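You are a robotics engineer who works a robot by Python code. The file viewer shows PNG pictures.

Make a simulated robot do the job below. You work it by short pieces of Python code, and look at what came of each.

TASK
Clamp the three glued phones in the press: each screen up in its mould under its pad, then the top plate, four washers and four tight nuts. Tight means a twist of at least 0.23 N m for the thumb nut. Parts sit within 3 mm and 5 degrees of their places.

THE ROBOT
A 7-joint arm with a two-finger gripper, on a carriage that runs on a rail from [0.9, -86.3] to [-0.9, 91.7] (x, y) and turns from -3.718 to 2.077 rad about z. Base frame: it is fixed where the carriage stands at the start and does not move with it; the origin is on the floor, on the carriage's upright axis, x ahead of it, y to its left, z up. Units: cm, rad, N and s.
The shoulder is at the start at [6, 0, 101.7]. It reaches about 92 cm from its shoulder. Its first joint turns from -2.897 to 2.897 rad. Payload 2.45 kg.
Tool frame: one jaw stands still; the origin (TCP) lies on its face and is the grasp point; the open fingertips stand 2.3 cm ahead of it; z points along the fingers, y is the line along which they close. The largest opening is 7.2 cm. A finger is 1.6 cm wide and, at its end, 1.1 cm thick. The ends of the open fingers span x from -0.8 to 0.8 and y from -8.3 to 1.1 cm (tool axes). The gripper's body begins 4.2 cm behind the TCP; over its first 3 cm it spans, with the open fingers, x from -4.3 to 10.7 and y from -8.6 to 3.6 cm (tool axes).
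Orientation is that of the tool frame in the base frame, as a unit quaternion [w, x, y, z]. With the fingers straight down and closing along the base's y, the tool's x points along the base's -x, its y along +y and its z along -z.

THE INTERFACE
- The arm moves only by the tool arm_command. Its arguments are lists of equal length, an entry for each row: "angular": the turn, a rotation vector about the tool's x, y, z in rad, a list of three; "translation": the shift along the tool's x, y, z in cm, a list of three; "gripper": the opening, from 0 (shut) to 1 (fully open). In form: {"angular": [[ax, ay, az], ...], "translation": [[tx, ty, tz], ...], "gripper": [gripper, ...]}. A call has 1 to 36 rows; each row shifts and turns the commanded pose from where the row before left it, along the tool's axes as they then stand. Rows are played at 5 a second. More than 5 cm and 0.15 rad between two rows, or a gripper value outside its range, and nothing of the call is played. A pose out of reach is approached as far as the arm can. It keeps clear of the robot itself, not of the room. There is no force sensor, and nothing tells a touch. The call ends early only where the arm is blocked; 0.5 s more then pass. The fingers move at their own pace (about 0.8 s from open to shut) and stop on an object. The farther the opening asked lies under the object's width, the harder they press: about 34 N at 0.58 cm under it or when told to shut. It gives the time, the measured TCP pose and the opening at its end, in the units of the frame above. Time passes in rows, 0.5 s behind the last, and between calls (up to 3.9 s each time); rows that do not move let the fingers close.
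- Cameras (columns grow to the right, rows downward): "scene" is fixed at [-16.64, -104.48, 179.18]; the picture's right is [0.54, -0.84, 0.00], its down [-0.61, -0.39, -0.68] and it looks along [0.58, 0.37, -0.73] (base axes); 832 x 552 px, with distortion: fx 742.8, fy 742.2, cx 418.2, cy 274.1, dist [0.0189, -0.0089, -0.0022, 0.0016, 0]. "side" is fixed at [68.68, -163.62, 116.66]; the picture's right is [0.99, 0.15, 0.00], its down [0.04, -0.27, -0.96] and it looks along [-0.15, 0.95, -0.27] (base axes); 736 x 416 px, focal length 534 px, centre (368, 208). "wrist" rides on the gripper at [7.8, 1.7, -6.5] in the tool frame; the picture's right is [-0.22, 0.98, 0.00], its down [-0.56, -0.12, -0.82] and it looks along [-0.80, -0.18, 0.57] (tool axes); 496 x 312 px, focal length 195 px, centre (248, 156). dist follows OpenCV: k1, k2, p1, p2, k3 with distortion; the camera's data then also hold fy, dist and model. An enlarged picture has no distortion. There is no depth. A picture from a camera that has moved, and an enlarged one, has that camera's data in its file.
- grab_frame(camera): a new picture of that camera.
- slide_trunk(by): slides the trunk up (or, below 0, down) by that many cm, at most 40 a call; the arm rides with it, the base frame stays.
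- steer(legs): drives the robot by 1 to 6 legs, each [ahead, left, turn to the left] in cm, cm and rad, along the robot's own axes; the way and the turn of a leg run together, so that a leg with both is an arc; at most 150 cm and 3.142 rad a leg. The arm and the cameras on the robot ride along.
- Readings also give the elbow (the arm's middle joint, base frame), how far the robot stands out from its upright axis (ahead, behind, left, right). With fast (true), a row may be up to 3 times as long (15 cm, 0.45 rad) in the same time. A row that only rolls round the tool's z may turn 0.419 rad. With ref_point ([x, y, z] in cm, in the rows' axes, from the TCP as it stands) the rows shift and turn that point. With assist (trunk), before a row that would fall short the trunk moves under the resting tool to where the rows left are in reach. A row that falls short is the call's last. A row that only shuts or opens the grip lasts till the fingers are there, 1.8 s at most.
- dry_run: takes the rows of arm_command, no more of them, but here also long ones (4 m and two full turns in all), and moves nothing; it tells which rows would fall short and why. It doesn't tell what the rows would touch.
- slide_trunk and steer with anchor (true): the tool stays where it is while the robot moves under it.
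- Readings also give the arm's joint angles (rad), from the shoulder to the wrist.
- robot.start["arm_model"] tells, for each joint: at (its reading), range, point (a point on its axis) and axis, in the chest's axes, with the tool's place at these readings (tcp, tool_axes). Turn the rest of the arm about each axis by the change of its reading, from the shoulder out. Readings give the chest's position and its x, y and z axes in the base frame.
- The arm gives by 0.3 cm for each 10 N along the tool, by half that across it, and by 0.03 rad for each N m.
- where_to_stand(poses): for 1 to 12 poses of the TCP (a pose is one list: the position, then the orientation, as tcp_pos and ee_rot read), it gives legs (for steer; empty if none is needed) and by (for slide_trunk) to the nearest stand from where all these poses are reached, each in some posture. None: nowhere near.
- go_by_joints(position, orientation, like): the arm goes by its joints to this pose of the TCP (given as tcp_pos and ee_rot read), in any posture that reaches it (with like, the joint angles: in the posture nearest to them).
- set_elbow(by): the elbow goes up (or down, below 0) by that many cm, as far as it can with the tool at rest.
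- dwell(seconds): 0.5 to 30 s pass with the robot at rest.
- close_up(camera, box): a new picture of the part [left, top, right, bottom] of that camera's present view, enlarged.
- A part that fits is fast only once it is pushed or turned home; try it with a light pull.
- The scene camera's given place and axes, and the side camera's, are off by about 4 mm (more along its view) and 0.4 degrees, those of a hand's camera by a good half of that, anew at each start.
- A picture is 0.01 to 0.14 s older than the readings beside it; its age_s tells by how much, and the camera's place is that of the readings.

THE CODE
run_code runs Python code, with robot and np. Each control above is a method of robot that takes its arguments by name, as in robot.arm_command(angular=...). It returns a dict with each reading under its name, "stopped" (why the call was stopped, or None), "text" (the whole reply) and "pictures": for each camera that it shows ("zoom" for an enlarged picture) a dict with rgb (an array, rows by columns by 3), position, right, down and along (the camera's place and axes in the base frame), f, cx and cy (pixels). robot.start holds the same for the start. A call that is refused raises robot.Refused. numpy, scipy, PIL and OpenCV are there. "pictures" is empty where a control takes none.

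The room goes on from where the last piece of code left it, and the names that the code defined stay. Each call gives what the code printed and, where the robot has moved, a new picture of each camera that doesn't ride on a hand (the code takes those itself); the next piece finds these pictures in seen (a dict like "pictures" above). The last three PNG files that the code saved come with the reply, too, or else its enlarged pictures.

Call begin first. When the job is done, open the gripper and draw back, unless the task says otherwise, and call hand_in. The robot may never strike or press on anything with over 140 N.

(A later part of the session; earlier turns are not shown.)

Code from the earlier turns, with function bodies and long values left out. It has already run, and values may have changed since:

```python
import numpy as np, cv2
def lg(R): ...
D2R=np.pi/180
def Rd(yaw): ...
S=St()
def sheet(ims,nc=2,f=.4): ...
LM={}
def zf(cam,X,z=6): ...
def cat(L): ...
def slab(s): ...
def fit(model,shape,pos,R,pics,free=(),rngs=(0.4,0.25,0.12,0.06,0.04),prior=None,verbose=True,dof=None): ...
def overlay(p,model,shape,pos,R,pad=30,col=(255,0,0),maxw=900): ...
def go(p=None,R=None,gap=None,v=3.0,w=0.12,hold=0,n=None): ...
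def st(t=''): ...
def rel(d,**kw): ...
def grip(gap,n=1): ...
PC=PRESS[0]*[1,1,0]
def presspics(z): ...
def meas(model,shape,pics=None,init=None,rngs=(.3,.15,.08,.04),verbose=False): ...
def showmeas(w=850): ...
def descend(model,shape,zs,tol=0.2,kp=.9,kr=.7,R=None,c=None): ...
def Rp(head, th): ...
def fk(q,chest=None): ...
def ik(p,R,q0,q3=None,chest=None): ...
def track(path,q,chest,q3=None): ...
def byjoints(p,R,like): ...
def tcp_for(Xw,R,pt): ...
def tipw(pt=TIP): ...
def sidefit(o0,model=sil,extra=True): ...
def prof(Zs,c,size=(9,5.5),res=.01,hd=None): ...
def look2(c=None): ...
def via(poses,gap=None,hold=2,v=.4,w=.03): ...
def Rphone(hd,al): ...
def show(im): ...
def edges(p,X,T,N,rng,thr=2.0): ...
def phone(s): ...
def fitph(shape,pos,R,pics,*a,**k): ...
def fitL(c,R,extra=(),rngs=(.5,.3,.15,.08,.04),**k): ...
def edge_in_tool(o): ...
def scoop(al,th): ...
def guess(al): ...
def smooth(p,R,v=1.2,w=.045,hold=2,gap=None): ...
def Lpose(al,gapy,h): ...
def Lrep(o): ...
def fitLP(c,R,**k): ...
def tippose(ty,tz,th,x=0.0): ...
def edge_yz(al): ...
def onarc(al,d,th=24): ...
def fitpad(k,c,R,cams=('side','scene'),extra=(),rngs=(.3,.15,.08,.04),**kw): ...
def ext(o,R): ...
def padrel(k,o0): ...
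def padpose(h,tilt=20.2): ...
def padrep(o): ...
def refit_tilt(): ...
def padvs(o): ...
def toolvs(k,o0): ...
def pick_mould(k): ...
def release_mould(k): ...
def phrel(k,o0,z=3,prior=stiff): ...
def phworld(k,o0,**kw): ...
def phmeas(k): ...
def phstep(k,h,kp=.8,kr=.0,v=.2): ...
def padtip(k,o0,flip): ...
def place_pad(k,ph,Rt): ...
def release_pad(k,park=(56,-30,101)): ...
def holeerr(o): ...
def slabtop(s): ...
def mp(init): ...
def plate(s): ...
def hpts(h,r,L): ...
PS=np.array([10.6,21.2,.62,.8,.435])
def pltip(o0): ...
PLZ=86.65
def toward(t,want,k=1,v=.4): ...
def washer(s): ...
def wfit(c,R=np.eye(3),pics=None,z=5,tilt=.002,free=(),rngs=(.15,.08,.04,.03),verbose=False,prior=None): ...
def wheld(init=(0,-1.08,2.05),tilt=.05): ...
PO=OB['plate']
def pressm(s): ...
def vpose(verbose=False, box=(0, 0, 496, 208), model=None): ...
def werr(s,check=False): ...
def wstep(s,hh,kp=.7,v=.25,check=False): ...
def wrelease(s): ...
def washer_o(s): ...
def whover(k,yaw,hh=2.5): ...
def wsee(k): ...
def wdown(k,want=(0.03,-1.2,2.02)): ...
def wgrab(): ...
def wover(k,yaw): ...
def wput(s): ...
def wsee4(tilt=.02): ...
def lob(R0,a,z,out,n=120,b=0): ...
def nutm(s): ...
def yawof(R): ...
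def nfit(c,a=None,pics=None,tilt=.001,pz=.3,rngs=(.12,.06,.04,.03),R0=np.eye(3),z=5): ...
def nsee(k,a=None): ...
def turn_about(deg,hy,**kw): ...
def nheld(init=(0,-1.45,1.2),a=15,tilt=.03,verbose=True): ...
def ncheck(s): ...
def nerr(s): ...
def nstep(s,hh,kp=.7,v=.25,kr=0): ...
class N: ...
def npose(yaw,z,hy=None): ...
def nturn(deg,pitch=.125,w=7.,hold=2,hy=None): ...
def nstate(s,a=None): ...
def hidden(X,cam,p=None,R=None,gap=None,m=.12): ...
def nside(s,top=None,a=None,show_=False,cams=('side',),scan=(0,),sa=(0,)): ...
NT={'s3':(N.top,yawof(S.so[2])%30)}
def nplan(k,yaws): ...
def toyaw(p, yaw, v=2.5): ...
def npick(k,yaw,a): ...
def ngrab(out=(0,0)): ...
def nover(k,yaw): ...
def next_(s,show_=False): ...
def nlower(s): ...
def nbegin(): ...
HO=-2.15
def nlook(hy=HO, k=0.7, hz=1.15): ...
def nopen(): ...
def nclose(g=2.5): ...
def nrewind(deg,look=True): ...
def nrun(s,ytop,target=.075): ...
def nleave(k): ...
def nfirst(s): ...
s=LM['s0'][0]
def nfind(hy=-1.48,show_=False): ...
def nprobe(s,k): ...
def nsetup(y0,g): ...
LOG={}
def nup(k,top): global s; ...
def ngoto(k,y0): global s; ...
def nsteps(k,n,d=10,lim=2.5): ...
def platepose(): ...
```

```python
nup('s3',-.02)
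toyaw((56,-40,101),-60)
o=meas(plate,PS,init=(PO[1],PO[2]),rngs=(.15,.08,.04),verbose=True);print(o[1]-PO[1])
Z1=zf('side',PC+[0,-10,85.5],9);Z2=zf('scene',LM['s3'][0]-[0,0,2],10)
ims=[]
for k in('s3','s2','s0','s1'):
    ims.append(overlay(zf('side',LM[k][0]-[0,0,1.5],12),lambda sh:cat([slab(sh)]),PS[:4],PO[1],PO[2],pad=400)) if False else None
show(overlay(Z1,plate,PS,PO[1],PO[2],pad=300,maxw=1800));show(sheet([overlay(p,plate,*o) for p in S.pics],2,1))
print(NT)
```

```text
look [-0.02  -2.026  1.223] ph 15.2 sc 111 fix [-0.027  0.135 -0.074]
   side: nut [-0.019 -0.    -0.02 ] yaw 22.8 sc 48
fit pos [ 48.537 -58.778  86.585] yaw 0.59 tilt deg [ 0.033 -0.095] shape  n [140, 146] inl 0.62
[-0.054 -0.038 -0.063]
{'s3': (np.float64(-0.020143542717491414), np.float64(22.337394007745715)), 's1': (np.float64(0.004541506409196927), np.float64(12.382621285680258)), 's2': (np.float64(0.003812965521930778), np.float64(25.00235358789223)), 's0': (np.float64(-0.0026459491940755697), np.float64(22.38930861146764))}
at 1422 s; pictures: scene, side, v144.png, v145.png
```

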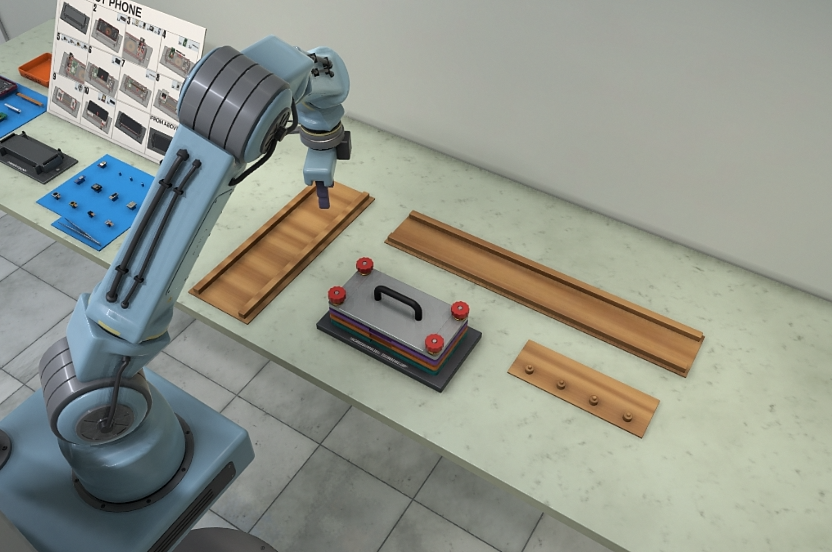

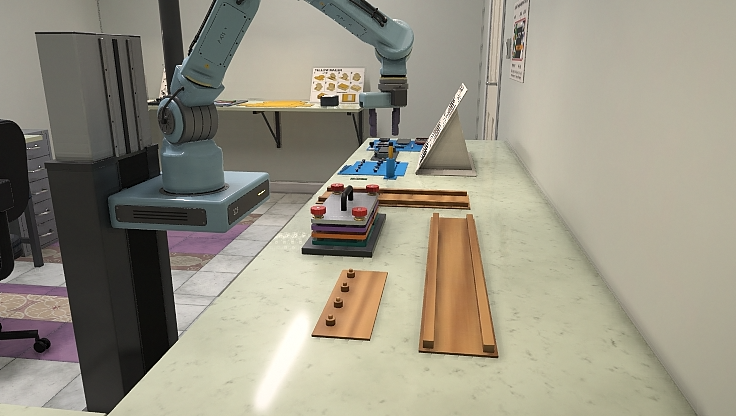

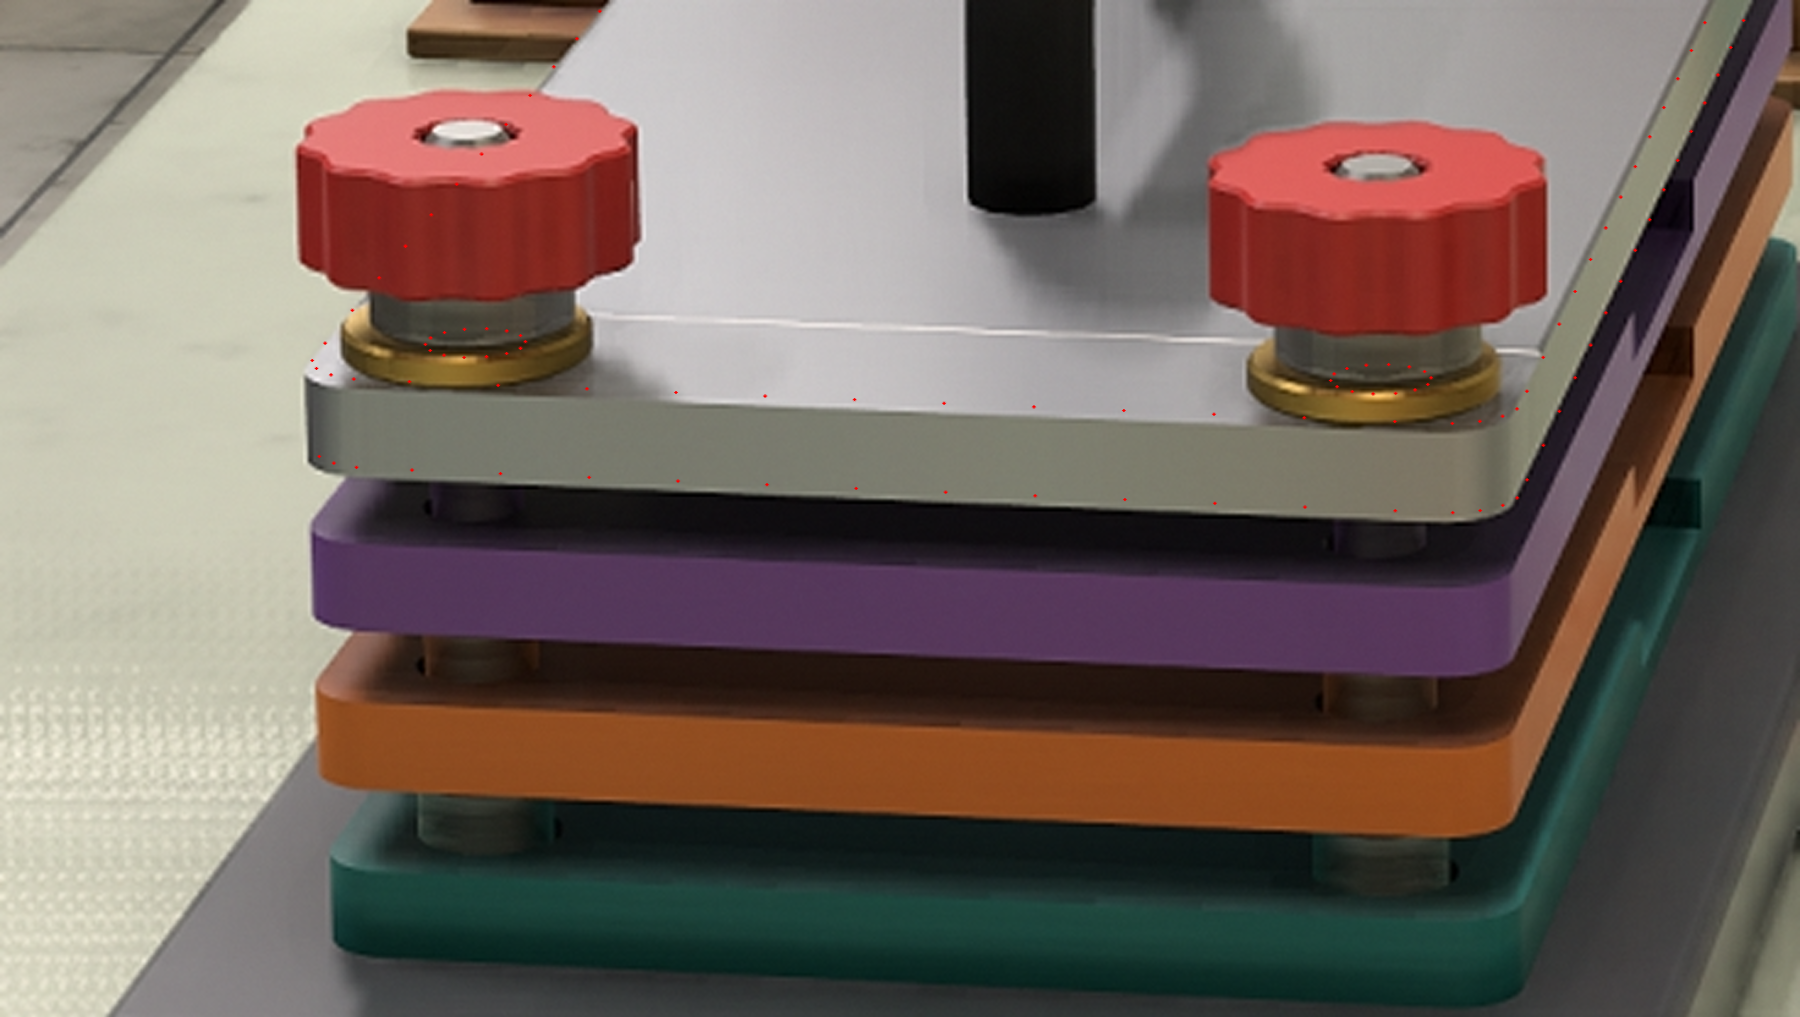

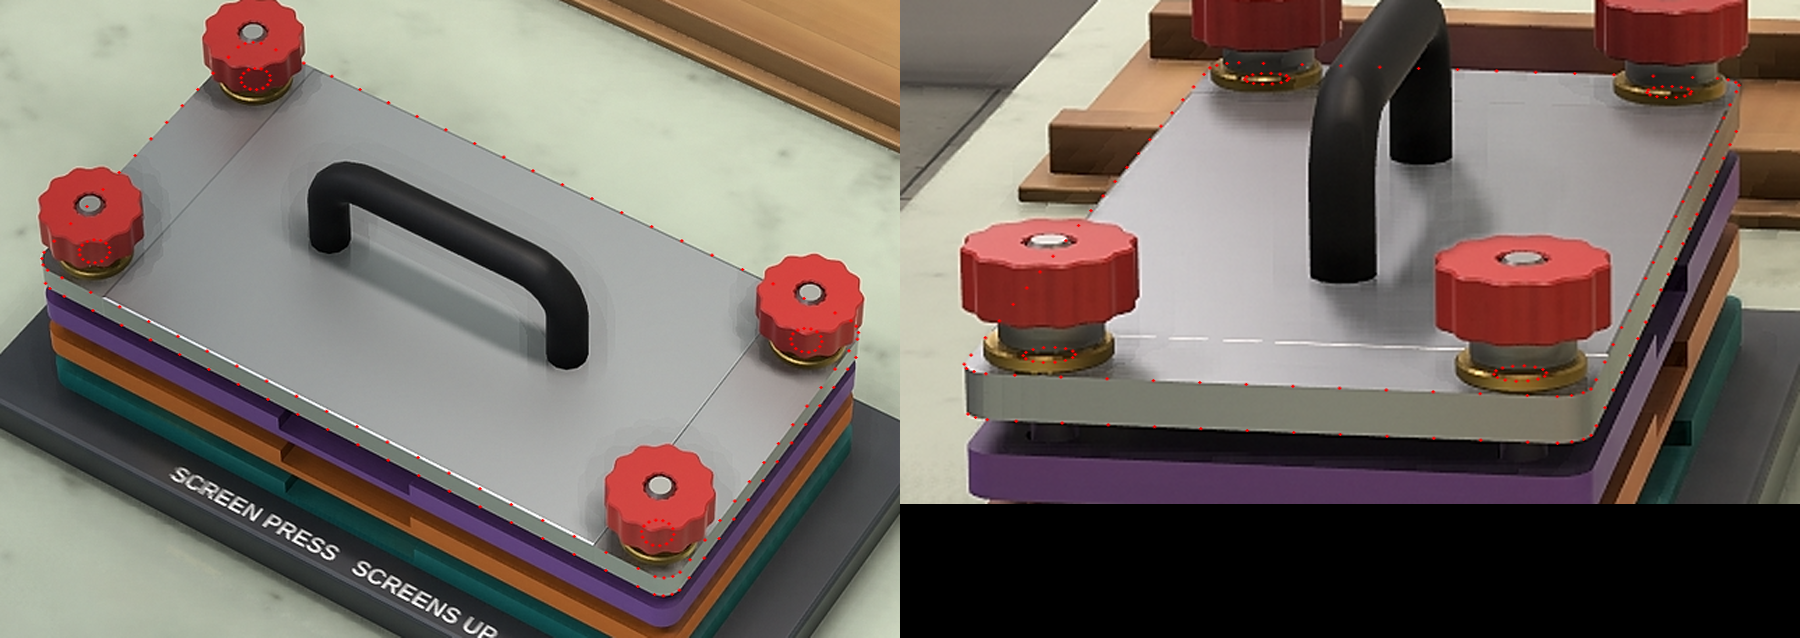

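```python
PO0=PO;PO=o
def platepose(upd_=True):
    global PO
    Ps=presspics(PLZ);o=fit(lambda sh:slab(sh),PS[:4],PO[1],PO[2],Ps,rngs=(.1,.06,.04),verbose=False)
    print('plate',o[1]-PO0[1],'rot',lg(o[2]@PO0[2].T)/D2R)
    if upd_: PO=(PS,o[1],o[2])
    return o
YW={'s0':-15,'s1':-100,'s2':150,'s3':75}
def ntight(k,n,d=10,g=2.45,lim=3.,y0=None,leave=True):
    ngoto(k,YW[k] if y0 is None else y0);platepose();nclose(g);o,N.h=nheld((.05,-1.47,1.17),S.ph);N.phu=S.ph;i0=len(LOG.get(k,[]))
    nsteps(k,n,d,lim);L=np.array(LOG[k][i0:])
    print(k,'turned %.1f'%(L[0,4]-L[-1,4]),'mean lag %.2f read %.2f'%(L[1:,1].mean(),L[1:,2].mean()))
    if leave: nup(k,N.top-(L[0,4]-L[-1,4])*.125/360)
for k in('s1','s2','s0'): ntight(k,6)
platepose();print(NT)
```

```text
s1 above [ 0.094 -2.115  2.828] 116
   look [ 0.064 -2.172  1.017] ph 14.5 sc 111 fix [-0.021  0.025  0.133]
plate [-0.044 -0.033 -0.076] rot [-0.006 -0.067 -0.094]
nut in tool [ 0.068 -1.472  1.114] tilt [-0.12 -0.03] phase 14.48 gap 2.89 sc 82
yaw -92.6 lag 0.37 read 0.35 phase 14.44 nut -77.81 top -0.017 plate dz/tilt [-0.02 -0.02] h [ 0.065 -1.474  1.119] gap 2.89 sc 84
yaw -102.6 lag 0.40 read 0.44 phase 14.51 nut -87.70 top -0.040 plate dz/tilt [-0.16 -0.1 ] h [ 0.064 -1.475  1.119] gap 2.89 sc 80
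yaw -112.6 lag 0.27 read 0.28 phase 14.65 nut -97.70 top -0.036 plate dz/tilt [ 0.08 -0.09] h [ 0.063 -1.474  1.12 ] gap 2.89 sc 81
yaw -122.6 lag 0.41 read 0.41 phase 14.64 nut -107.57 top -0.047 plate dz/tilt [-0.03  0.12] h [ 0.062 -1.473  1.12 ] gap 2.89 sc 82
yaw -132.6 lag 0.20 read 0.16 phase 14.71 nut -117.70 top -0.058 plate dz/tilt [0.09 0.07] h [ 0.064 -1.471  1.116] gap 2.89 sc 82
yaw -142.6 lag 0.21 read 0.07 phase 14.76 nut -127.65 top -0.065 plate dz/tilt [ 0.08 -0.05] h [ 0.064 -1.47   1.116] gap 2.89 sc 83
yaw -152.6 lag 0.27 read 0.16 phase 14.74 nut -137.61 top -0.046 plate dz/tilt [-0.01  0.02] h [ 0.066 -1.467  1.113] gap 2.89 sc 80
s1 turned 59.8 mean lag 0.29 read 0.25
   look [ 0.018 -2.127  1.159] ph 14.9 sc 111 fix [-0.008 -0.031 -0.009]
   side: nut [ 0.    -0.    -0.017] yaw 14.3 sc 27
s2 above [-0.008 -1.996  2.833] 116
   look [-0.028 -2.137  1.1  ] ph 14.8 sc 114 fix [-0.069  0.01   0.05 ]
plate [-0.035 -0.033 -0.075] rot [-0.013 -0.    -0.147]
nut in tool [ 0.045 -1.461  1.08 ] tilt [-0.14  0.11] phase 14.56 gap 2.87 sc 81
yaw 160.0 lag 0.46 read 0.41 phase 14.64 nut 175.11 top -0.024 plate dz/tilt [-0.04  0.12] h [ 0.041 -1.466  1.086] gap 2.87 sc 81
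yaw 150.0 lag 0.36 read 0.34 phase 14.67 nut 165.04 top -0.029 plate dz/tilt [0.07 0.01] h [ 0.044 -1.466  1.084] gap 2.87 sc 81
yaw 140.0 lag 0.35 read 0.27 phase 14.70 nut 155.05 top -0.024 plate dz/tilt [0.   0.07] h [ 0.045 -1.465  1.082] gap 2.87 sc 81
yaw 130.0 lag 0.16 read -0.06 phase 14.78 nut 144.94 top -0.035 plate dz/tilt [0.07 0.1 ] h [ 0.047 -1.462  1.082] gap 2.87 sc 78
yaw 120.0 lag 0.02 read -0.10 phase 14.74 nut 134.76 top -0.040 plate dz/tilt [0.09 0.08] h [ 0.049 -1.461  1.08 ] gap 2.87 sc 81
yaw 110.0 lag 0.09 read -0.05 phase 14.76 nut 124.85 top -0.029 plate dz/tilt [-0.42  0.01] h [ 0.051 -1.462  1.079] gap 2.87 sc 81
yaw 100.0 lag 0.11 read -0.02 phase 14.89 nut 115.00 top -0.033 plate dz/tilt [-0.26 -0.11] h [ 0.051 -1.462  1.08 ] gap 2.87 sc 82
s2 turned 60.1 mean lag 0.18 read 0.06
   look [ 0.181 -2.231  1.159] ph 15.0 sc 105 fix [ 0.104 -0.125 -0.008]
   side: nut [ 0.009 -0.    -0.018] yaw 24.8 sc 104
s0 above [ 0.182 -2.173  2.818] 117
   look [ 0.039 -2.159  1.192] ph 14.7 sc 107 fix [-0.002 -0.008 -0.042]
plate [-0.041 -0.028 -0.083] rot [ 0.001  0.078 -0.106]
nut in tool [ 0.026 -1.468  1.205] tilt [-0.07  0.5 ] phase 14.38 gap 2.89 sc 81
yaw -22.6 lag 0.18 read 0.13 phase 14.61 nut -7.81 top -0.024 plate dz/tilt [ 0.04 -0.  ] h [ 0.03  -1.47   1.202] gap 2.89 sc 81
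yaw -32.6 lag 0.17 read 0.09 phase 14.61 nut -17.84 top -0.021 plate dz/tilt [ 0.07 -0.03] h [ 0.032 -1.467  1.198] gap 2.89 sc 81
yaw -42.6 lag 0.27 read 0.31 phase 14.80 nut -27.54 top -0.018 plate dz/tilt [ 0.12 -0.06] h [ 0.035 -1.463  1.194] gap 2.89 sc 77
yaw -52.6 lag 0.31 read 0.30 phase 14.84 nut -37.46 top -0.029 plate dz/tilt [ 0.13 -0.08] h [ 0.032 -1.465  1.198] gap 2.89 sc 79
yaw -62.6 lag 0.43 read 0.35 phase 14.72 nut -47.47 top -0.044 plate dz/tilt [ 0.06 -0.14] h [ 0.029 -1.47   1.206] gap 2.89 sc 74
yaw -72.6 lag 0.23 read 0.18 phase 14.72 nut -57.67 top -0.043 plate dz/tilt [ 0.05 -0.03] h [ 0.029 -1.469  1.205] gap 2.89 sc 78
yaw -82.6 lag 0.37 read 0.31 phase 14.81 nut -67.43 top -0.046 plate dz/tilt [ 0.09 -0.12] h [ 0.028 -1.468  1.207] gap 2.89 sc 82
s0 turned 59.6 mean lag 0.30 read 0.26
   look [ 0.157 -2.061  1.196] ph 15.0 sc 109 fix [ 0.073  0.128 -0.045]
   side: nut [-0.007 -0.    -0.021] yaw 20.0 sc 94
plate [-0.042 -0.026 -0.086] rot [-0.021  0.013 -0.108]
{'s3': (np.float64(-0.020143542717491414), np.float64(22.337394007745715)), 's1': (np.float64(-0.01684854622220655), np.float64(12.24217015114985)), 's2': (np.float64(-0.018180823932425483), np.float64(24.95488027675043)), 's0': (np.float64(-0.02119277458632496), np.float64(22.42516311230186))}
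at 1493 s; pictures: scene, side, 3422_zoom.png, 3425_zoom.png, 3426_zoom.png
```

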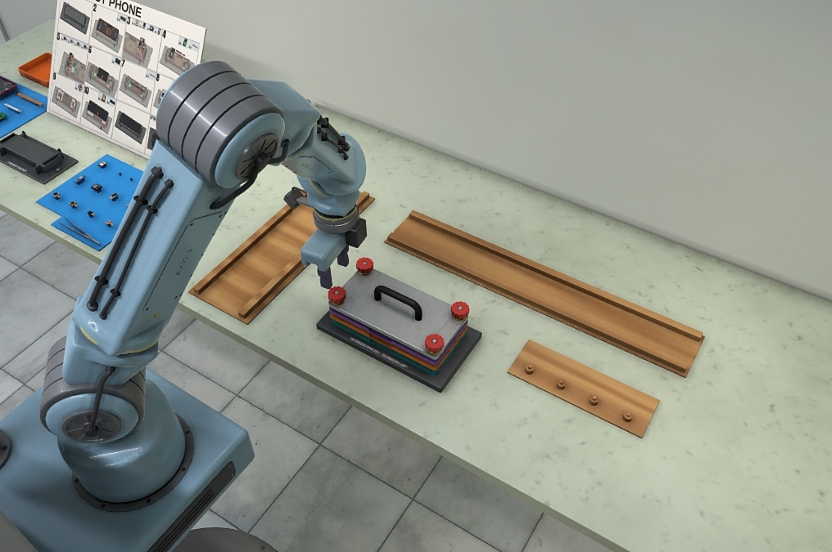

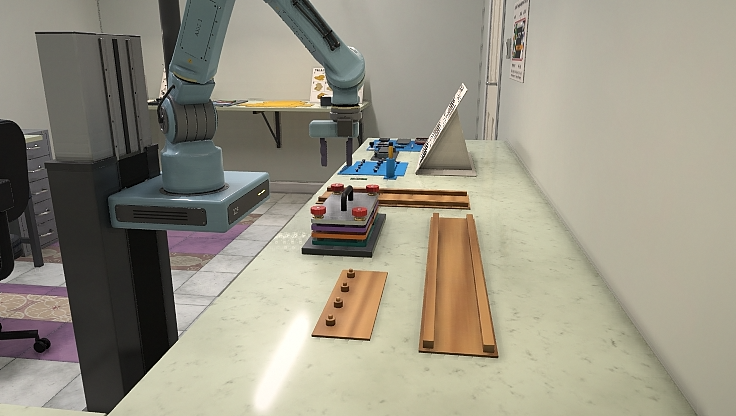

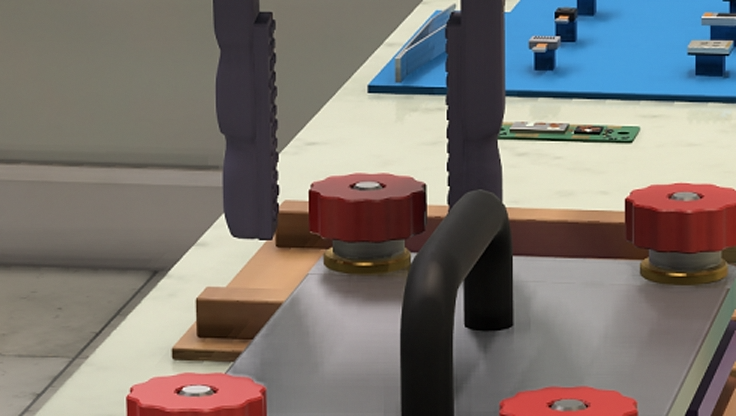

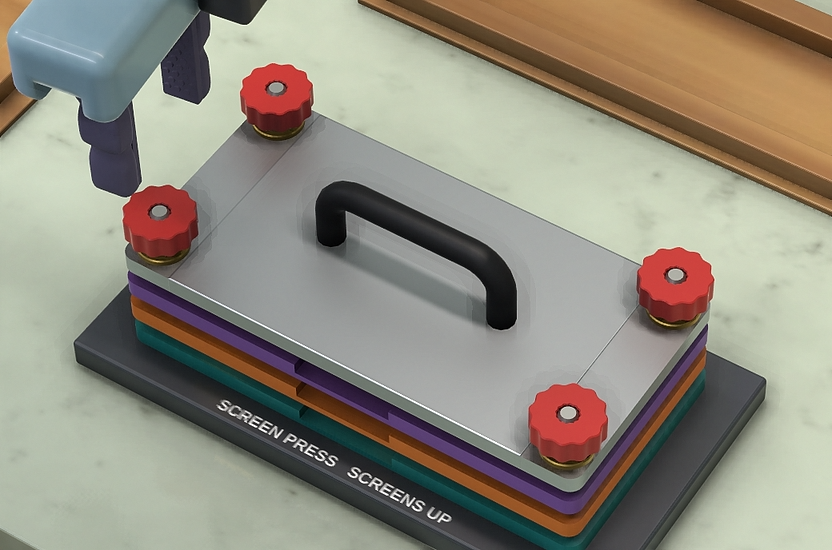

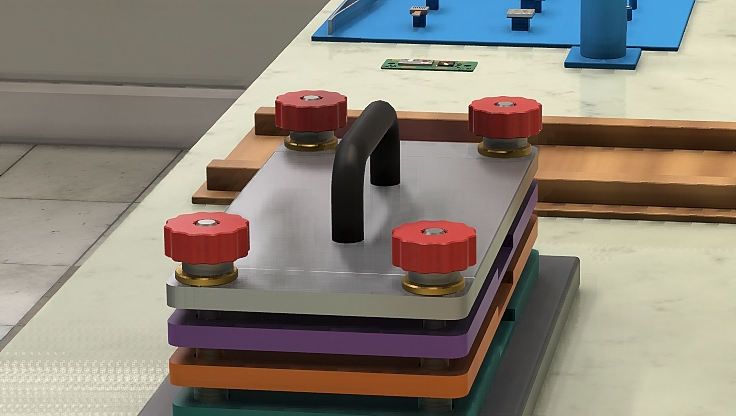

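```python
def spring():
    vp,vR=vpose();R0_=S.R.copy();q0=np.array(S.q);grip(3.4,4);vp2,vR2=vpose()
    d=lg(vR@vR2.T)[2]/D2R;print('   spring-back %.2f deg (read %.2f), shift'%(d,lg(R0_@S.R.T)[2]/D2R),vp2-vp,'dq7 %.2f'%((S.q[6]-q0[6])/D2R),'-> %.2f Nm'%(d*D2R/.03));return d
def ntight(k,n,d=10,g=2.45,lim=3.,y0=None,leave=True):
    ngoto(k,YW[k] if y0 is None else y0);platepose();nclose(g);o,N.h=nheld((.05,-1.47,1.17),S.ph);N.phu=S.ph;i0=len(LOG.get(k,[]))
    nsteps(k,n,d,lim);L=np.array(LOG[k][i0:])
    print(k,'turned %.1f'%(L[0,4]-L[-1,4]),'mean lag %.2f read %.2f'%(L[1:,1].mean(),L[1:,2].mean()))
    if leave: spring();nup(k,N.top-(L[0,4]-L[-1,4])*.125/360)
YW={'s0':0,'s1':-75,'s2':150,'s3':90}
for k in('s3','s1','s0','s2'): ntight(k,6,15)
platepose();print(NT)
```

```text
s3 above [ 0.193 -2.141  2.875] 120
   look [-0.029 -2.058  1.173] ph 14.9 sc 113 fix [-0.1    0.056 -0.023]
plate [-0.035 -0.027 -0.075] rot [ 0.042  0.005 -0.18 ]
nut in tool [-0.031 -1.465  1.117] tilt [-0.24  0.1 ] phase 14.62 gap 2.89 sc 82
yaw 97.3 lag 0.36 read 0.20 phase 14.69 nut 112.39 top -0.028 plate dz/tilt [-0.03  0.03] h [-0.036 -1.469  1.124] gap 2.89 sc 77
yaw 82.3 lag 0.22 read 0.28 phase 14.75 nut 97.31 top -0.081 plate dz/tilt [-0.    0.12] h [-0.033 -1.47   1.121] gap 2.89 sc 77
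yaw 67.3 lag 0.12 read 0.07 phase 14.88 nut 82.33 top -0.046 plate dz/tilt [-0.08  0.21] h [-0.028 -1.466  1.117] gap 2.89 sc 79
yaw 52.3 lag 0.12 read 0.13 phase 14.90 nut 67.35 top -0.058 plate dz/tilt [0.03 0.24] h [-0.028 -1.468  1.118] gap 2.89 sc 80
yaw 37.3 lag 0.28 read 0.22 phase 15.06 nut 52.67 top -0.070 plate dz/tilt [-0.07 -0.02] h [-0.023 -1.465  1.115] gap 2.89 sc 78
yaw 22.3 lag 0.18 read 0.15 phase 16.14 nut 38.66 top -0.060 plate dz/tilt [-0.03  0.24] h [-0.006 -1.467  1.119] gap 2.89 sc 79
yaw 7.3 lag 0.13 read 0.00 phase 16.76 nut 24.23 top -0.067 plate dz/tilt [0.05 0.09] h [ 0.004 -1.468  1.12 ] gap 2.89 sc 78
s3 turned 88.2 mean lag 0.17 read 0.14
   spring-back 0.06 deg (read 0.00), shift [0.148 0.052 0.006] dq7 -0.06 -> 0.04 Nm
   look [ 0.133 -2.083  1.146] ph 16.8 sc 105 fix [-0.101  0.054  0.004]
   side: nut [-0.001 -0.    -0.053] yaw 24.2 sc 32
s1 above [-0.089 -2.061  2.722] 116
   look [ 0.122 -2.267  1.223] ph 15.1 sc 108 fix [-0.141  0.019 -0.074]
plate [-0.041 -0.026 -0.093] rot [ 0.015 -0.09  -0.113]
nut in tool [-0.006 -1.465  1.173] tilt [-0.25  0.19] phase 14.93 gap 2.87 sc 80
yaw -62.8 lag 0.20 read 0.08 phase 15.04 nut -47.53 top -0.047 plate dz/tilt [ 0.02 -0.1 ] h [-0.01  -1.468  1.179] gap 2.87 sc 82
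yaw -77.8 lag 0.19 read 0.26 phase 15.06 nut -62.50 top -0.051 plate dz/tilt [-0.04  0.01] h [-0.013 -1.47   1.183] gap 2.87 sc 79
yaw -92.8 lag 0.21 read 0.33 phase 15.18 nut -77.37 top -0.058 plate dz/tilt [-0.08 -0.1 ] h [ 0.002 -1.468  1.166] gap 2.87 sc 81
yaw -107.8 lag 0.37 read 0.26 phase 15.31 nut -92.08 top -0.056 plate dz/tilt [ 0.02 -0.08] h [ 0.005 -1.464  1.163] gap 2.87 sc 82
yaw -122.8 lag 0.33 read 0.24 phase 15.50 nut -106.93 top -0.076 plate dz/tilt [0.05 0.05] h [ 0.001 -1.465  1.168] gap 2.87 sc 81
yaw -137.8 lag -0.04 read 0.47 phase 15.76 nut -122.05 top -0.157 plate dz/tilt [-0.69  0.01] h [ 0.004 -1.469  1.167] gap 2.87 sc 83
yaw -152.8 lag 0.46 read 0.41 phase 16.04 nut -136.26 top -0.073 plate dz/tilt [0.01 0.04] h [ 0.016 -1.464  1.158] gap 2.87 sc 80
s1 turned 88.7 mean lag 0.25 read 0.33
   spring-back 0.06 deg (read 0.00), shift [-0.097 -0.109  0.011] dq7 0.69 -> 0.03 Nm
   look [ 0.166 -2.156  1.218] ph 16.2 sc 105 fix [ 0.108  0.064 -0.068]
   side: nut [-0.032 -0.    -0.063] yaw 14.5 sc 27
s0 above [-0.052 -1.989  2.882] 114
   look [ 0.107 -2.12   1.006] ph 14.9 sc 108 fix [-0.07   0.021  0.144]
plate [-0.04  -0.026 -0.102] rot [-0.041 -0.028 -0.116]
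nut in tool [-0.009 -1.466  1.131] tilt [-0.01  0.19] phase 14.64 gap 2.9 sc 80
yaw 7.4 lag 0.34 read 0.14 phase 14.74 nut 22.50 top -0.049 plate dz/tilt [-0.15  0.08] h [-0.008 -1.466  1.129] gap 2.9 sc 78
yaw -7.6 lag 0.10 read 0.01 phase 14.72 nut 7.25 top -0.028 plate dz/tilt [-0.03 -0.03] h [-0.009 -1.47   1.131] gap 2.9 sc 78
yaw -22.6 lag -0.03 read 0.09 phase 14.71 nut -7.90 top -0.052 plate dz/tilt [0.07 0.09] h [-0.003 -1.472  1.125] gap 2.9 sc 84
yaw -37.6 lag 0.27 read 0.23 phase 15.08 nut -22.22 top -0.045 plate dz/tilt [ 0.17 -0.09] h [ 0.004 -1.467  1.12 ] gap 2.9 sc 77
yaw -52.6 lag 0.01 read 0.01 phase 15.24 nut -37.32 top -0.048 plate dz/tilt [0.13 0.03] h [ 0.008 -1.463  1.116] gap 2.9 sc 80
yaw -67.6 lag 0.37 read 0.42 phase 15.42 nut -51.79 top -0.070 plate dz/tilt [0.02 0.  ] h [-0.002 -1.468  1.131] gap 2.9 sc 77
yaw -82.6 lag 0.22 read 0.28 phase 15.57 nut -66.78 top -0.074 plate dz/tilt [ 0.1 -0. ] h [-0.    -1.468  1.13 ] gap 2.9 sc 76
s0 turned 89.3 mean lag 0.16 read 0.17
   spring-back 0.01 deg (read 0.00), shift [ 0.066 -0.088  0.103] dq7 -0.40 -> 0.00 Nm
   look [ 0.063 -2.204  1.236] ph 15.7 sc 104 fix [-0.056  0.016 -0.086]
   side: nut [-0.003 -0.    -0.057] yaw 22.0 sc 79
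s2 above [-0.212 -2.169  2.822] 117
   look [ 0.12  -2.181  1.094] ph 14.6 sc 107 fix [0.085 0.002 0.056]
plate [-0.04  -0.028 -0.103] rot [-0.056 -0.081 -0.106]
nut in tool [ 0.009 -1.466  1.169] tilt [-0.13  0.06] phase 14.56 gap 2.88 sc 80
yaw 160.0 lag 0.32 read 0.23 phase 14.59 nut 174.86 top -0.046 plate dz/tilt [-0.04 -0.09] h [ 0.005 -1.468  1.174] gap 2.88 sc 79
yaw 145.0 lag 0.04 read 0.02 phase 14.62 nut 159.61 top -0.052 plate dz/tilt [ 0.03 -0.13] h [ 0.008 -1.466  1.172] gap 2.88 sc 79
yaw 130.0 lag 0.08 read -0.01 phase 14.72 nut 144.75 top -0.059 plate dz/tilt [0.17 0.13] h [ 0.009 -1.464  1.17 ] gap 2.88 sc 78
yaw 115.0 lag 0.09 read -0.05 phase 14.89 nut 129.94 top -0.053 plate dz/tilt [-0.29 -0.1 ] h [ 0.015 -1.467  1.168] gap 2.88 sc 83
yaw 100.0 lag 0.20 read 0.11 phase 15.13 nut 115.29 top -0.058 plate dz/tilt [-0.25  0.05] h [ 0.02  -1.465  1.167] gap 2.88 sc 81
yaw 85.0 lag 0.34 read 0.26 phase 16.17 nut 101.47 top -0.072 plate dz/tilt [ 0.01 -0.02] h [ 0.034 -1.469  1.173] gap 2.88 sc 79
yaw 70.0 lag 0.31 read 0.25 phase 16.72 nut 86.98 top -0.069 plate dz/tilt [-0.1   0.19] h [ 0.047 -1.468  1.17 ] gap 2.88 sc 80
s2 turned 87.9 mean lag 0.18 read 0.10
   spring-back 0.01 deg (read 0.00), shift [-0.053  0.081  0.001] dq7 0.06 -> 0.01 Nm
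   look [ 0.071 -2.175  1.155] ph 16.9 sc 110 fix [ 0.013 -0.038 -0.005]
   side: nut [ 0.004 -0.    -0.047] yaw 27.1 sc 101
plate [-0.038 -0.028 -0.11 ] rot [-0.026  0.01  -0.127]
{'s3': (np.float64(-0.05261052131314159), np.float64(24.092003214335065)), 's1': (np.float64(-0.063469670047553), np.float64(13.439739698510266)), 's2': (np.float64(-0.04719784250789871), np.float64(26.827225429379567)), 's0': (np.float64(-0.05674016578255703), np.float64(23.173511776883217))}
at 1600 s; pictures: scene, side, 3772_zoom.png, 3775_zoom.png, 3776_zoom.png
```

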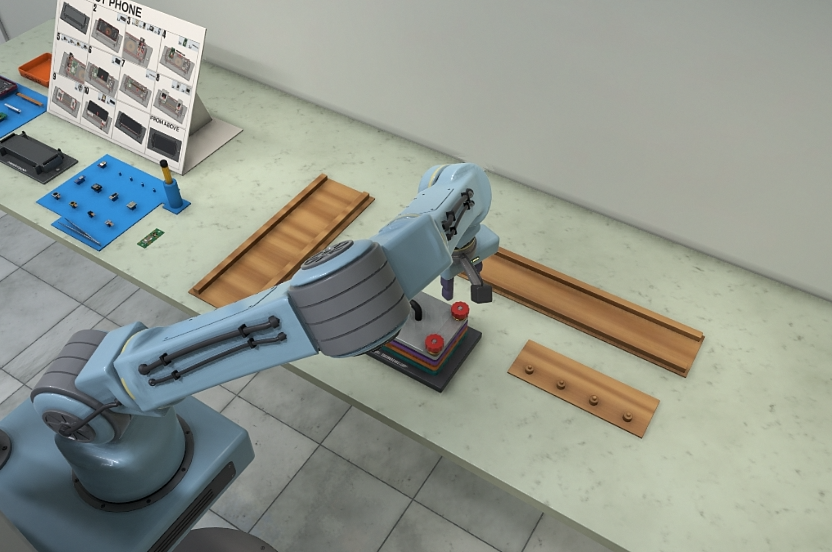

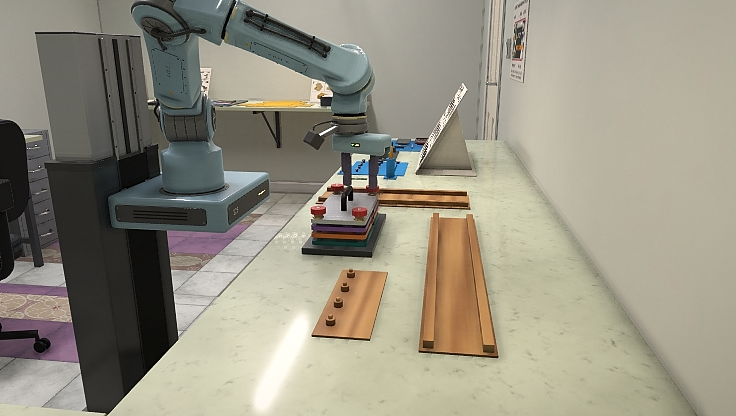

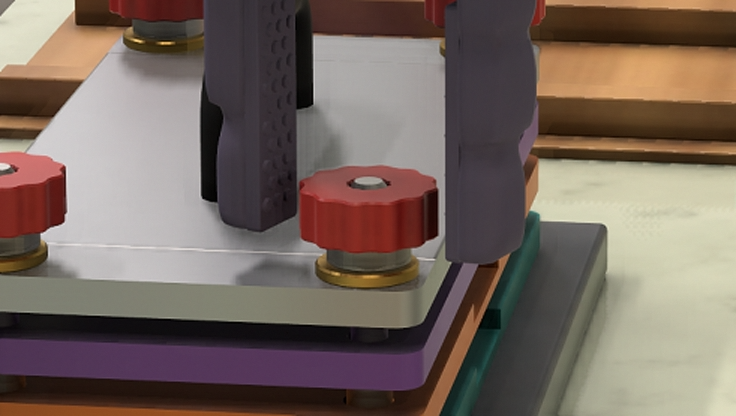

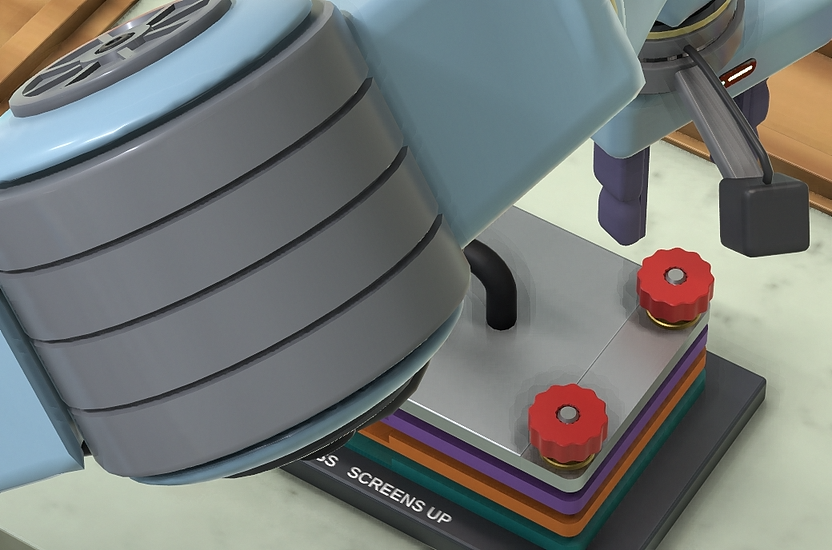

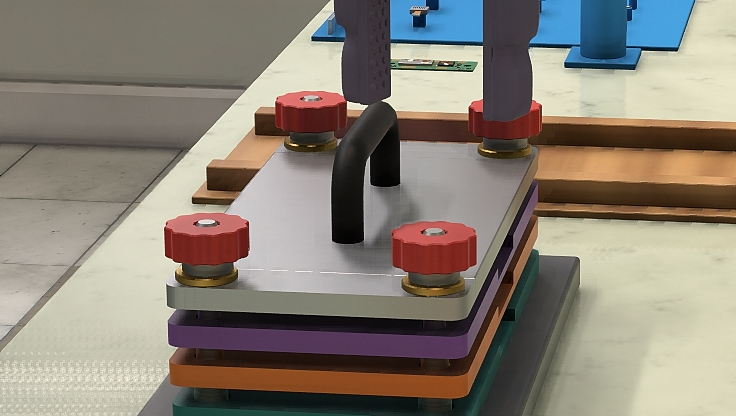

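```python
def yawnow():
    vp,vR=vpose();return (yawof(vR)+180-N.yaw+180)%360-180,lg(S.R@S.cR.T)[2]/D2R
def loop(seq,hy=None,hold=1,nut=False):
    out=[];y0=N.yaw
    for a in seq:
        nturn(N.yaw-(y0-a),w=5,hold=hold,hy=hy);l,r=yawnow();ph=np.nan
        if nut: o,N.h=nheld(N.h,S.ph,verbose=False,tilt=.002);ph=S.ph
        out.append((a,l,r,S.q[6]/D2R,ph))
    out=np.array(out);out[:,3]-=out[0,3];print(np.round(out.T,2));return out
np.set_printoptions(linewidth=200)
ngoto('s2',135);platepose()
seq=[0,1,2,3,4,5,6,5,4,3,2,1,0]
Lo=loop(seq,hy=HO)
nclose(2.3);o,N.h=nheld((.05,-1.47,1.17),S.ph);N.phu=S.ph
Lc=loop(seq+[1,2,3,4,5,6],nut=True)
```

```text
s2 above [ 0.057 -2.152  2.653] 117
   look [ 0.069 -2.132  1.108] ph 15.3 sc 109 fix [ 0.006 -0.034  0.042]
plate [-0.039 -0.029 -0.109] rot [-0.025  0.035 -0.119]
[[ 0.    1.    2.    3.    4.    5.    6.    5.    4.    3.    2.    1.    0.  ]
 [-0.07  0.43  0.4   0.35  0.36  0.37  0.35  0.    0.21  0.07  0.1   0.1   0.15]
 [-0.09  0.4   0.37  0.35  0.32  0.3   0.27  0.04  0.22  0.09  0.12 -0.01  0.12]
 [ 0.    0.52  1.49  2.69  3.67  4.98  6.02  5.21  4.01  2.98  2.01  0.8  -0.4 ]
 [  nan   nan   nan   nan   nan   nan   nan   nan   nan   nan   nan   nan   nan]]
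nut in tool [ 0.005 -1.456  1.16 ] tilt [ 0.32 -0.04] phase 15.17 gap 2.84 sc 77
[[ 0.    1.    2.    3.    4.    5.    6.    5.    4.    3.    2.    1.    0.    1.    2.    3.    4.    5.    6.  ]
 [ 0.14  0.3   0.44  0.54  0.51  0.46  0.53 -0.21 -0.16 -0.04 -0.16  0.15  0.1   0.32  0.51  0.39  0.49  0.55  0.15]
 [ 0.12  0.25  0.37  0.5   0.37  0.3   0.43 -0.16 -0.03 -0.16 -0.14  0.04  0.12  0.25  0.37  0.25  0.37  0.45  0.17]
 [ 0.    0.86  1.78  2.69  3.78  4.87  5.9   5.56  4.35  3.27  2.35  1.09  0.06  0.8   1.66  2.86  3.78  4.7   6.3 ]
 [15.08 15.08 15.05 15.06 15.1  15.08 15.07 15.07 15.05 15.06 15.02 15.04 15.03 15.   15.04 14.97 15.05 15.02 15.06]]
at 1627 s; pictures: scene, side, 4030_zoom.png, 4031_zoom.png, 4032_zoom.png
```

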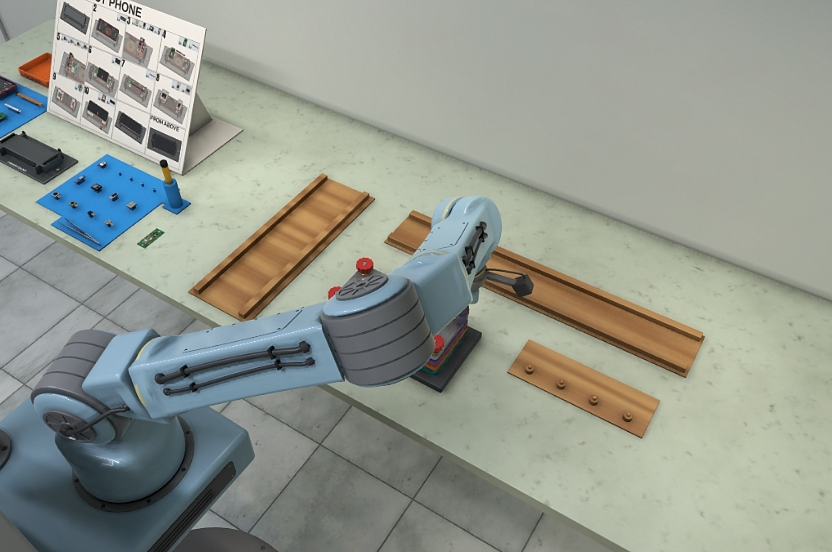

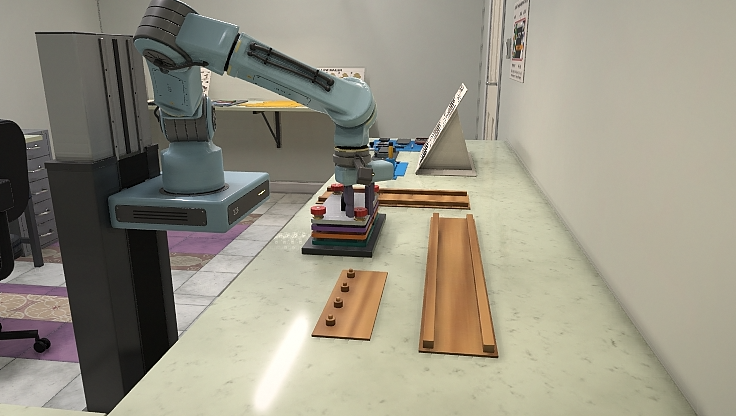

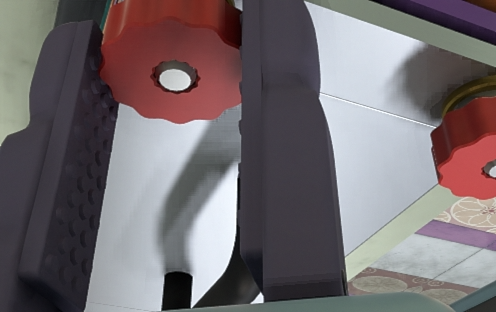

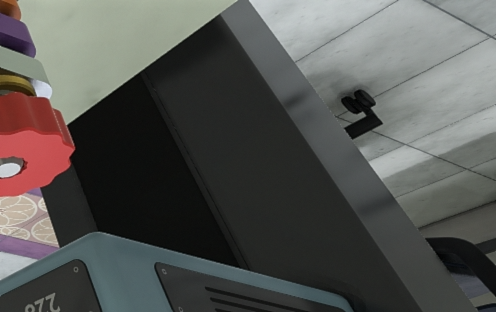

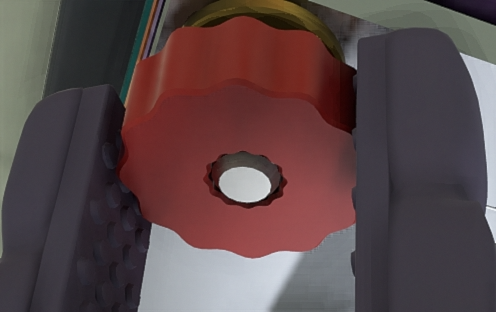

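```python
def nsteps(k,n,d=10,lim=2.5,laglim=1.0):
    l0,p0=nprobe(s,k)
    for i in range(n):
        nturn(d,w=5,hold=1);lag,ph=nprobe(s,k)
        if abs(ph-p0)>lim or (lag>laglim and LOG[k][-1][2]>laglim-.15): print('resists');return False
    return True
def ntight(k,n,d=10,g=2.3,lim=4.,y0=None,leave=True,here=False):
    if not here: ngoto(k,YW[k] if y0 is None else y0);nclose(g);o,N.h=nheld((.05,-1.47,1.17),S.ph);N.phu=S.ph
    platepose();i0=len(LOG.get(k,[]))
    ok=nsteps(k,n,d,lim);L=np.array(LOG[k][i0:])
    print(k,'turned %.1f'%(L[0,4]-L[-1,4]),'mean lag %.2f read %.2f'%(L[1:,1].mean(),L[1:,2].mean()))
    N.top-=(L[0,4]-L[-1,4])*.125/360
    if leave and ok: nup(k,N.top)
    return ok
ok=ntight('s2',6,15,here=True)
for k in('s0','s3','s1'):
    if not ok: break
    ok=ntight(k,6,15)
platepose();print(NT);st()
```

```text
plate [-0.034 -0.028 -0.11 ] rot [-0.006  0.065 -0.133]
yaw 125.8 lag 0.11 read 0.17 phase 15.06 nut 141.00 top -0.065 plate dz/tilt [-0.01  0.05] h [ 0.011 -1.449  1.149] gap 2.84 sc 78
yaw 110.8 lag 0.51 read 0.52 phase 14.99 nut 126.33 top -0.066 plate dz/tilt [-0.35 -0.01] h [ 0.013 -1.455  1.148] gap 2.88 sc 79
yaw 95.8 lag 0.34 read 0.33 phase 14.99 nut 111.15 top -0.078 plate dz/tilt [-0.12  0.08] h [ 0.009 -1.455  1.152] gap 2.83 sc 81
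yaw 80.8 lag 0.35 read 0.25 phase 15.02 nut 96.19 top -0.078 plate dz/tilt [0.09 0.05] h [ 0.009 -1.452  1.153] gap 2.83 sc 78
yaw 65.8 lag 0.20 read 0.09 phase 15.08 nut 81.10 top -0.087 plate dz/tilt [0.09 0.15] h [ 0.003 -1.458  1.157] gap 2.87 sc 81
yaw 50.8 lag 0.36 read 0.36 phase 15.11 nut 66.30 top -0.079 plate dz/tilt [0.08 0.01] h [ 0.003 -1.457  1.159] gap 2.85 sc 79
yaw 35.8 lag 0.24 read 0.17 phase 15.30 nut 51.37 top -0.137 plate dz/tilt [-0.11 -0.56] h [-0.007 -1.462  1.17 ] gap 2.85 sc 77
s2 turned 89.6 mean lag 0.33 read 0.29
   look [ 0.073 -2.155  1.21 ] ph 15.4 sc 104 fix [-0.023 -0.024 -0.06 ]
   side: nut [ 0.001 -0.    -0.075] yaw 21.2 sc 46
s0 above [-0.109 -2.107  2.959] 114
   look [ 0.042 -2.171  0.921] ph 14.6 sc 107 fix [ 0.    -0.021  0.229]
nut in tool [ 0.06  -1.462  1.11 ] tilt [-0.04  0.04] phase 14.44 gap 2.81 sc 72
plate [ 0.034 -0.051 -0.123] rot [-0.014  0.088 -0.028]
yaw 8.2 lag 0.41 read 0.43 phase 14.42 nut 23.00 top -0.063 plate dz/tilt [ 0.15 -0.02] h [ 0.057 -1.464  1.115] gap 2.81 sc 74
yaw -6.8 lag 0.43 read 0.52 phase 14.56 nut 8.17 top -0.097 plate dz/tilt [0.05 0.09] h [ 0.059 -1.462  1.112] gap 2.81 sc 75
yaw -21.8 lag 0.23 read 0.26 phase 14.55 nut -7.05 top -0.085 plate dz/tilt [0.06 0.06] h [ 0.057 -1.463  1.114] gap 2.81 sc 79
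yaw -36.8 lag 0.31 read 0.10 phase 14.57 nut -21.94 top -0.082 plate dz/tilt [ 0.   -0.03] h [ 0.065 -1.459  1.104] gap 2.81 sc 74
yaw -51.8 lag 0.43 read 0.28 phase 14.83 nut -36.57 top -0.094 plate dz/tilt [ 0.03 -0.04] h [ 0.066 -1.453  1.102] gap 2.81 sc 81
yaw -66.8 lag 0.44 read 0.34 phase 14.87 nut -51.52 top -0.102 plate dz/tilt [ 0.09 -0.09] h [ 0.059 -1.456  1.111] gap 2.81 sc 73
yaw -81.8 lag 0.59 read 0.59 phase 15.25 nut -65.98 top -0.115 plate dz/tilt [ 0.21 -0.06] h [ 0.046 -1.46   1.123] gap 2.81 sc 75
s0 turned 89.0 mean lag 0.40 read 0.35
   look [ 0.015 -2.233  1.169] ph 16.0 sc 105 fix [-0.078 -0.036 -0.019]
   side: nut [-0.009 -0.    -0.083] yaw 22.3 sc 85
s3 above [ 0.071 -2.22   2.737] 119
   look [-0.015 -2.167  1.141] ph 15.1 sc 111 fix [0.008 0.057 0.009]
nut in tool [ 0.036 -1.46   1.152] tilt [0.12 0.25] phase 14.80 gap 2.84 sc 81
plate [ 0.025 -0.041 -0.127] rot [-0.03   0.033  0.007]
yaw 99.1 lag 0.10 read -0.01 phase 14.92 nut 114.11 top -0.060 plate dz/tilt [-0.01 -0.02] h [ 0.041 -1.458  1.146] gap 2.84 sc 80
yaw 84.1 lag 0.59 read 0.48 phase 15.01 nut 99.69 top -0.057 plate dz/tilt [0.04 0.04] h [ 0.047 -1.455  1.141] gap 2.84 sc 76
yaw 69.1 lag 0.37 read 0.29 phase 14.98 nut 84.45 top -0.078 plate dz/tilt [0.15 0.16] h [ 0.047 -1.455  1.141] gap 2.84 sc 76
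yaw 54.1 lag 0.55 read 0.42 phase 15.22 nut 69.85 top -0.092 plate dz/tilt [-0.12  0.02] h [ 0.036 -1.459  1.151] gap 2.84 sc 76
yaw 39.1 lag 0.24 read 0.32 phase 15.40 nut 54.73 top -0.097 plate dz/tilt [-0.08 -0.05] h [ 0.041 -1.458  1.147] gap 2.84 sc 74
yaw 24.1 lag 0.51 read 0.51 phase 15.51 nut 40.11 top -0.094 plate dz/tilt [0.08 0.07] h [ 0.044 -1.455  1.143] gap 2.84 sc 78
yaw 9.1 lag 0.12 read 0.20 phase 15.64 nut 24.86 top -0.143 plate dz/tilt [0.21 0.28] h [ 0.045 -1.456  1.144] gap 2.84 sc 76
s3 turned 89.2 mean lag 0.40 read 0.37
   look [ 0.131 -2.13   1.215] ph 15.6 sc 103 fix [-0.093  0.005 -0.065]
   side: nut [ 0.01  -0.    -0.084] yaw 23.3 sc 30
s1 above [ 0.006 -2.067  2.707] 114
   look [ 0.073 -2.074  1.225] ph 15.0 sc 107 fix [ 0.052  0.065 -0.075]
nut in tool [ 0.104 -1.461  1.215] tilt [-0.44  0.25] phase 14.60 gap 2.86 sc 76
plate [ 0.018 -0.042 -0.134] rot [-0.009 -0.063 -0.025]
yaw -61.6 lag 0.29 read 0.22 phase 14.79 nut -46.48 top -0.083 plate dz/tilt [-0.01 -0.01] h [ 0.095 -1.469  1.23 ] gap 2.86 sc 76
yaw -76.6 lag 0.39 read 0.21 phase 14.85 nut -61.33 top -0.083 plate dz/tilt [0.02 0.02] h [ 0.091 -1.47   1.234] gap 2.86 sc 77
yaw -91.6 lag 0.45 read 0.51 phase 14.90 nut -76.21 top -0.097 plate dz/tilt [-0.01 -0.02] h [ 0.092 -1.47   1.234] gap 2.86 sc 80
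yaw -106.6 lag 0.49 read 0.46 phase 15.05 nut -91.02 top -0.119 plate dz/tilt [-0.22 -0.2 ] h [ 0.097 -1.465  1.227] gap 2.86 sc 80
yaw -121.6 lag 0.38 read 0.38 phase 15.21 nut -105.97 top -0.111 plate dz/tilt [ 0.12 -0.03] h [ 0.098 -1.465  1.225] gap 2.86 sc 80
yaw -136.6 lag 0.46 read 0.35 phase 15.35 nut -120.74 top -0.130 plate dz/tilt [-0.05  0.03] h [ 0.1   -1.464  1.223] gap 2.86 sc 83
yaw -151.6 lag 0.41 read 0.27 phase 15.53 nut -135.62 top -0.108 plate dz/tilt [-0.06  0.01] h [ 0.096 -1.463  1.207] gap 2.86 sc 80
s1 turned 89.1 mean lag 0.43 read 0.36
   look [ 0.119 -2.138  1.103] ph 15.7 sc 105 fix [0.075 0.028 0.047]
   side: nut [-0.028 -0.    -0.084] yaw 14.6 sc 35
plate [ 0.016 -0.039 -0.136] rot [-0.018  0.015 -0.031]
{'s3': (np.float64(-0.08399255397011984), np.float64(24.675377884014544)), 's1': (np.float64(-0.08362248013533247), np.float64(14.169577155069362)), 's2': (np.float64(-0.07505482106989803), np.float64(21.235234597458856)), 's0': (np.float64(-0.08323120878932855), np.float64(24.20524510886119))}
 p [ 53.67 -51.29  95.26] e [0. 0. 0.] er [0.    0.    0.383] gap 4.28 q [ 0.88  0.77  1.02  1.89 -1.12  1.13  2.85] t 1704.6
at 1705 s; pictures: scene, side, 4314_zoom.png, 4317_zoom.png, 4318_zoom.png
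```

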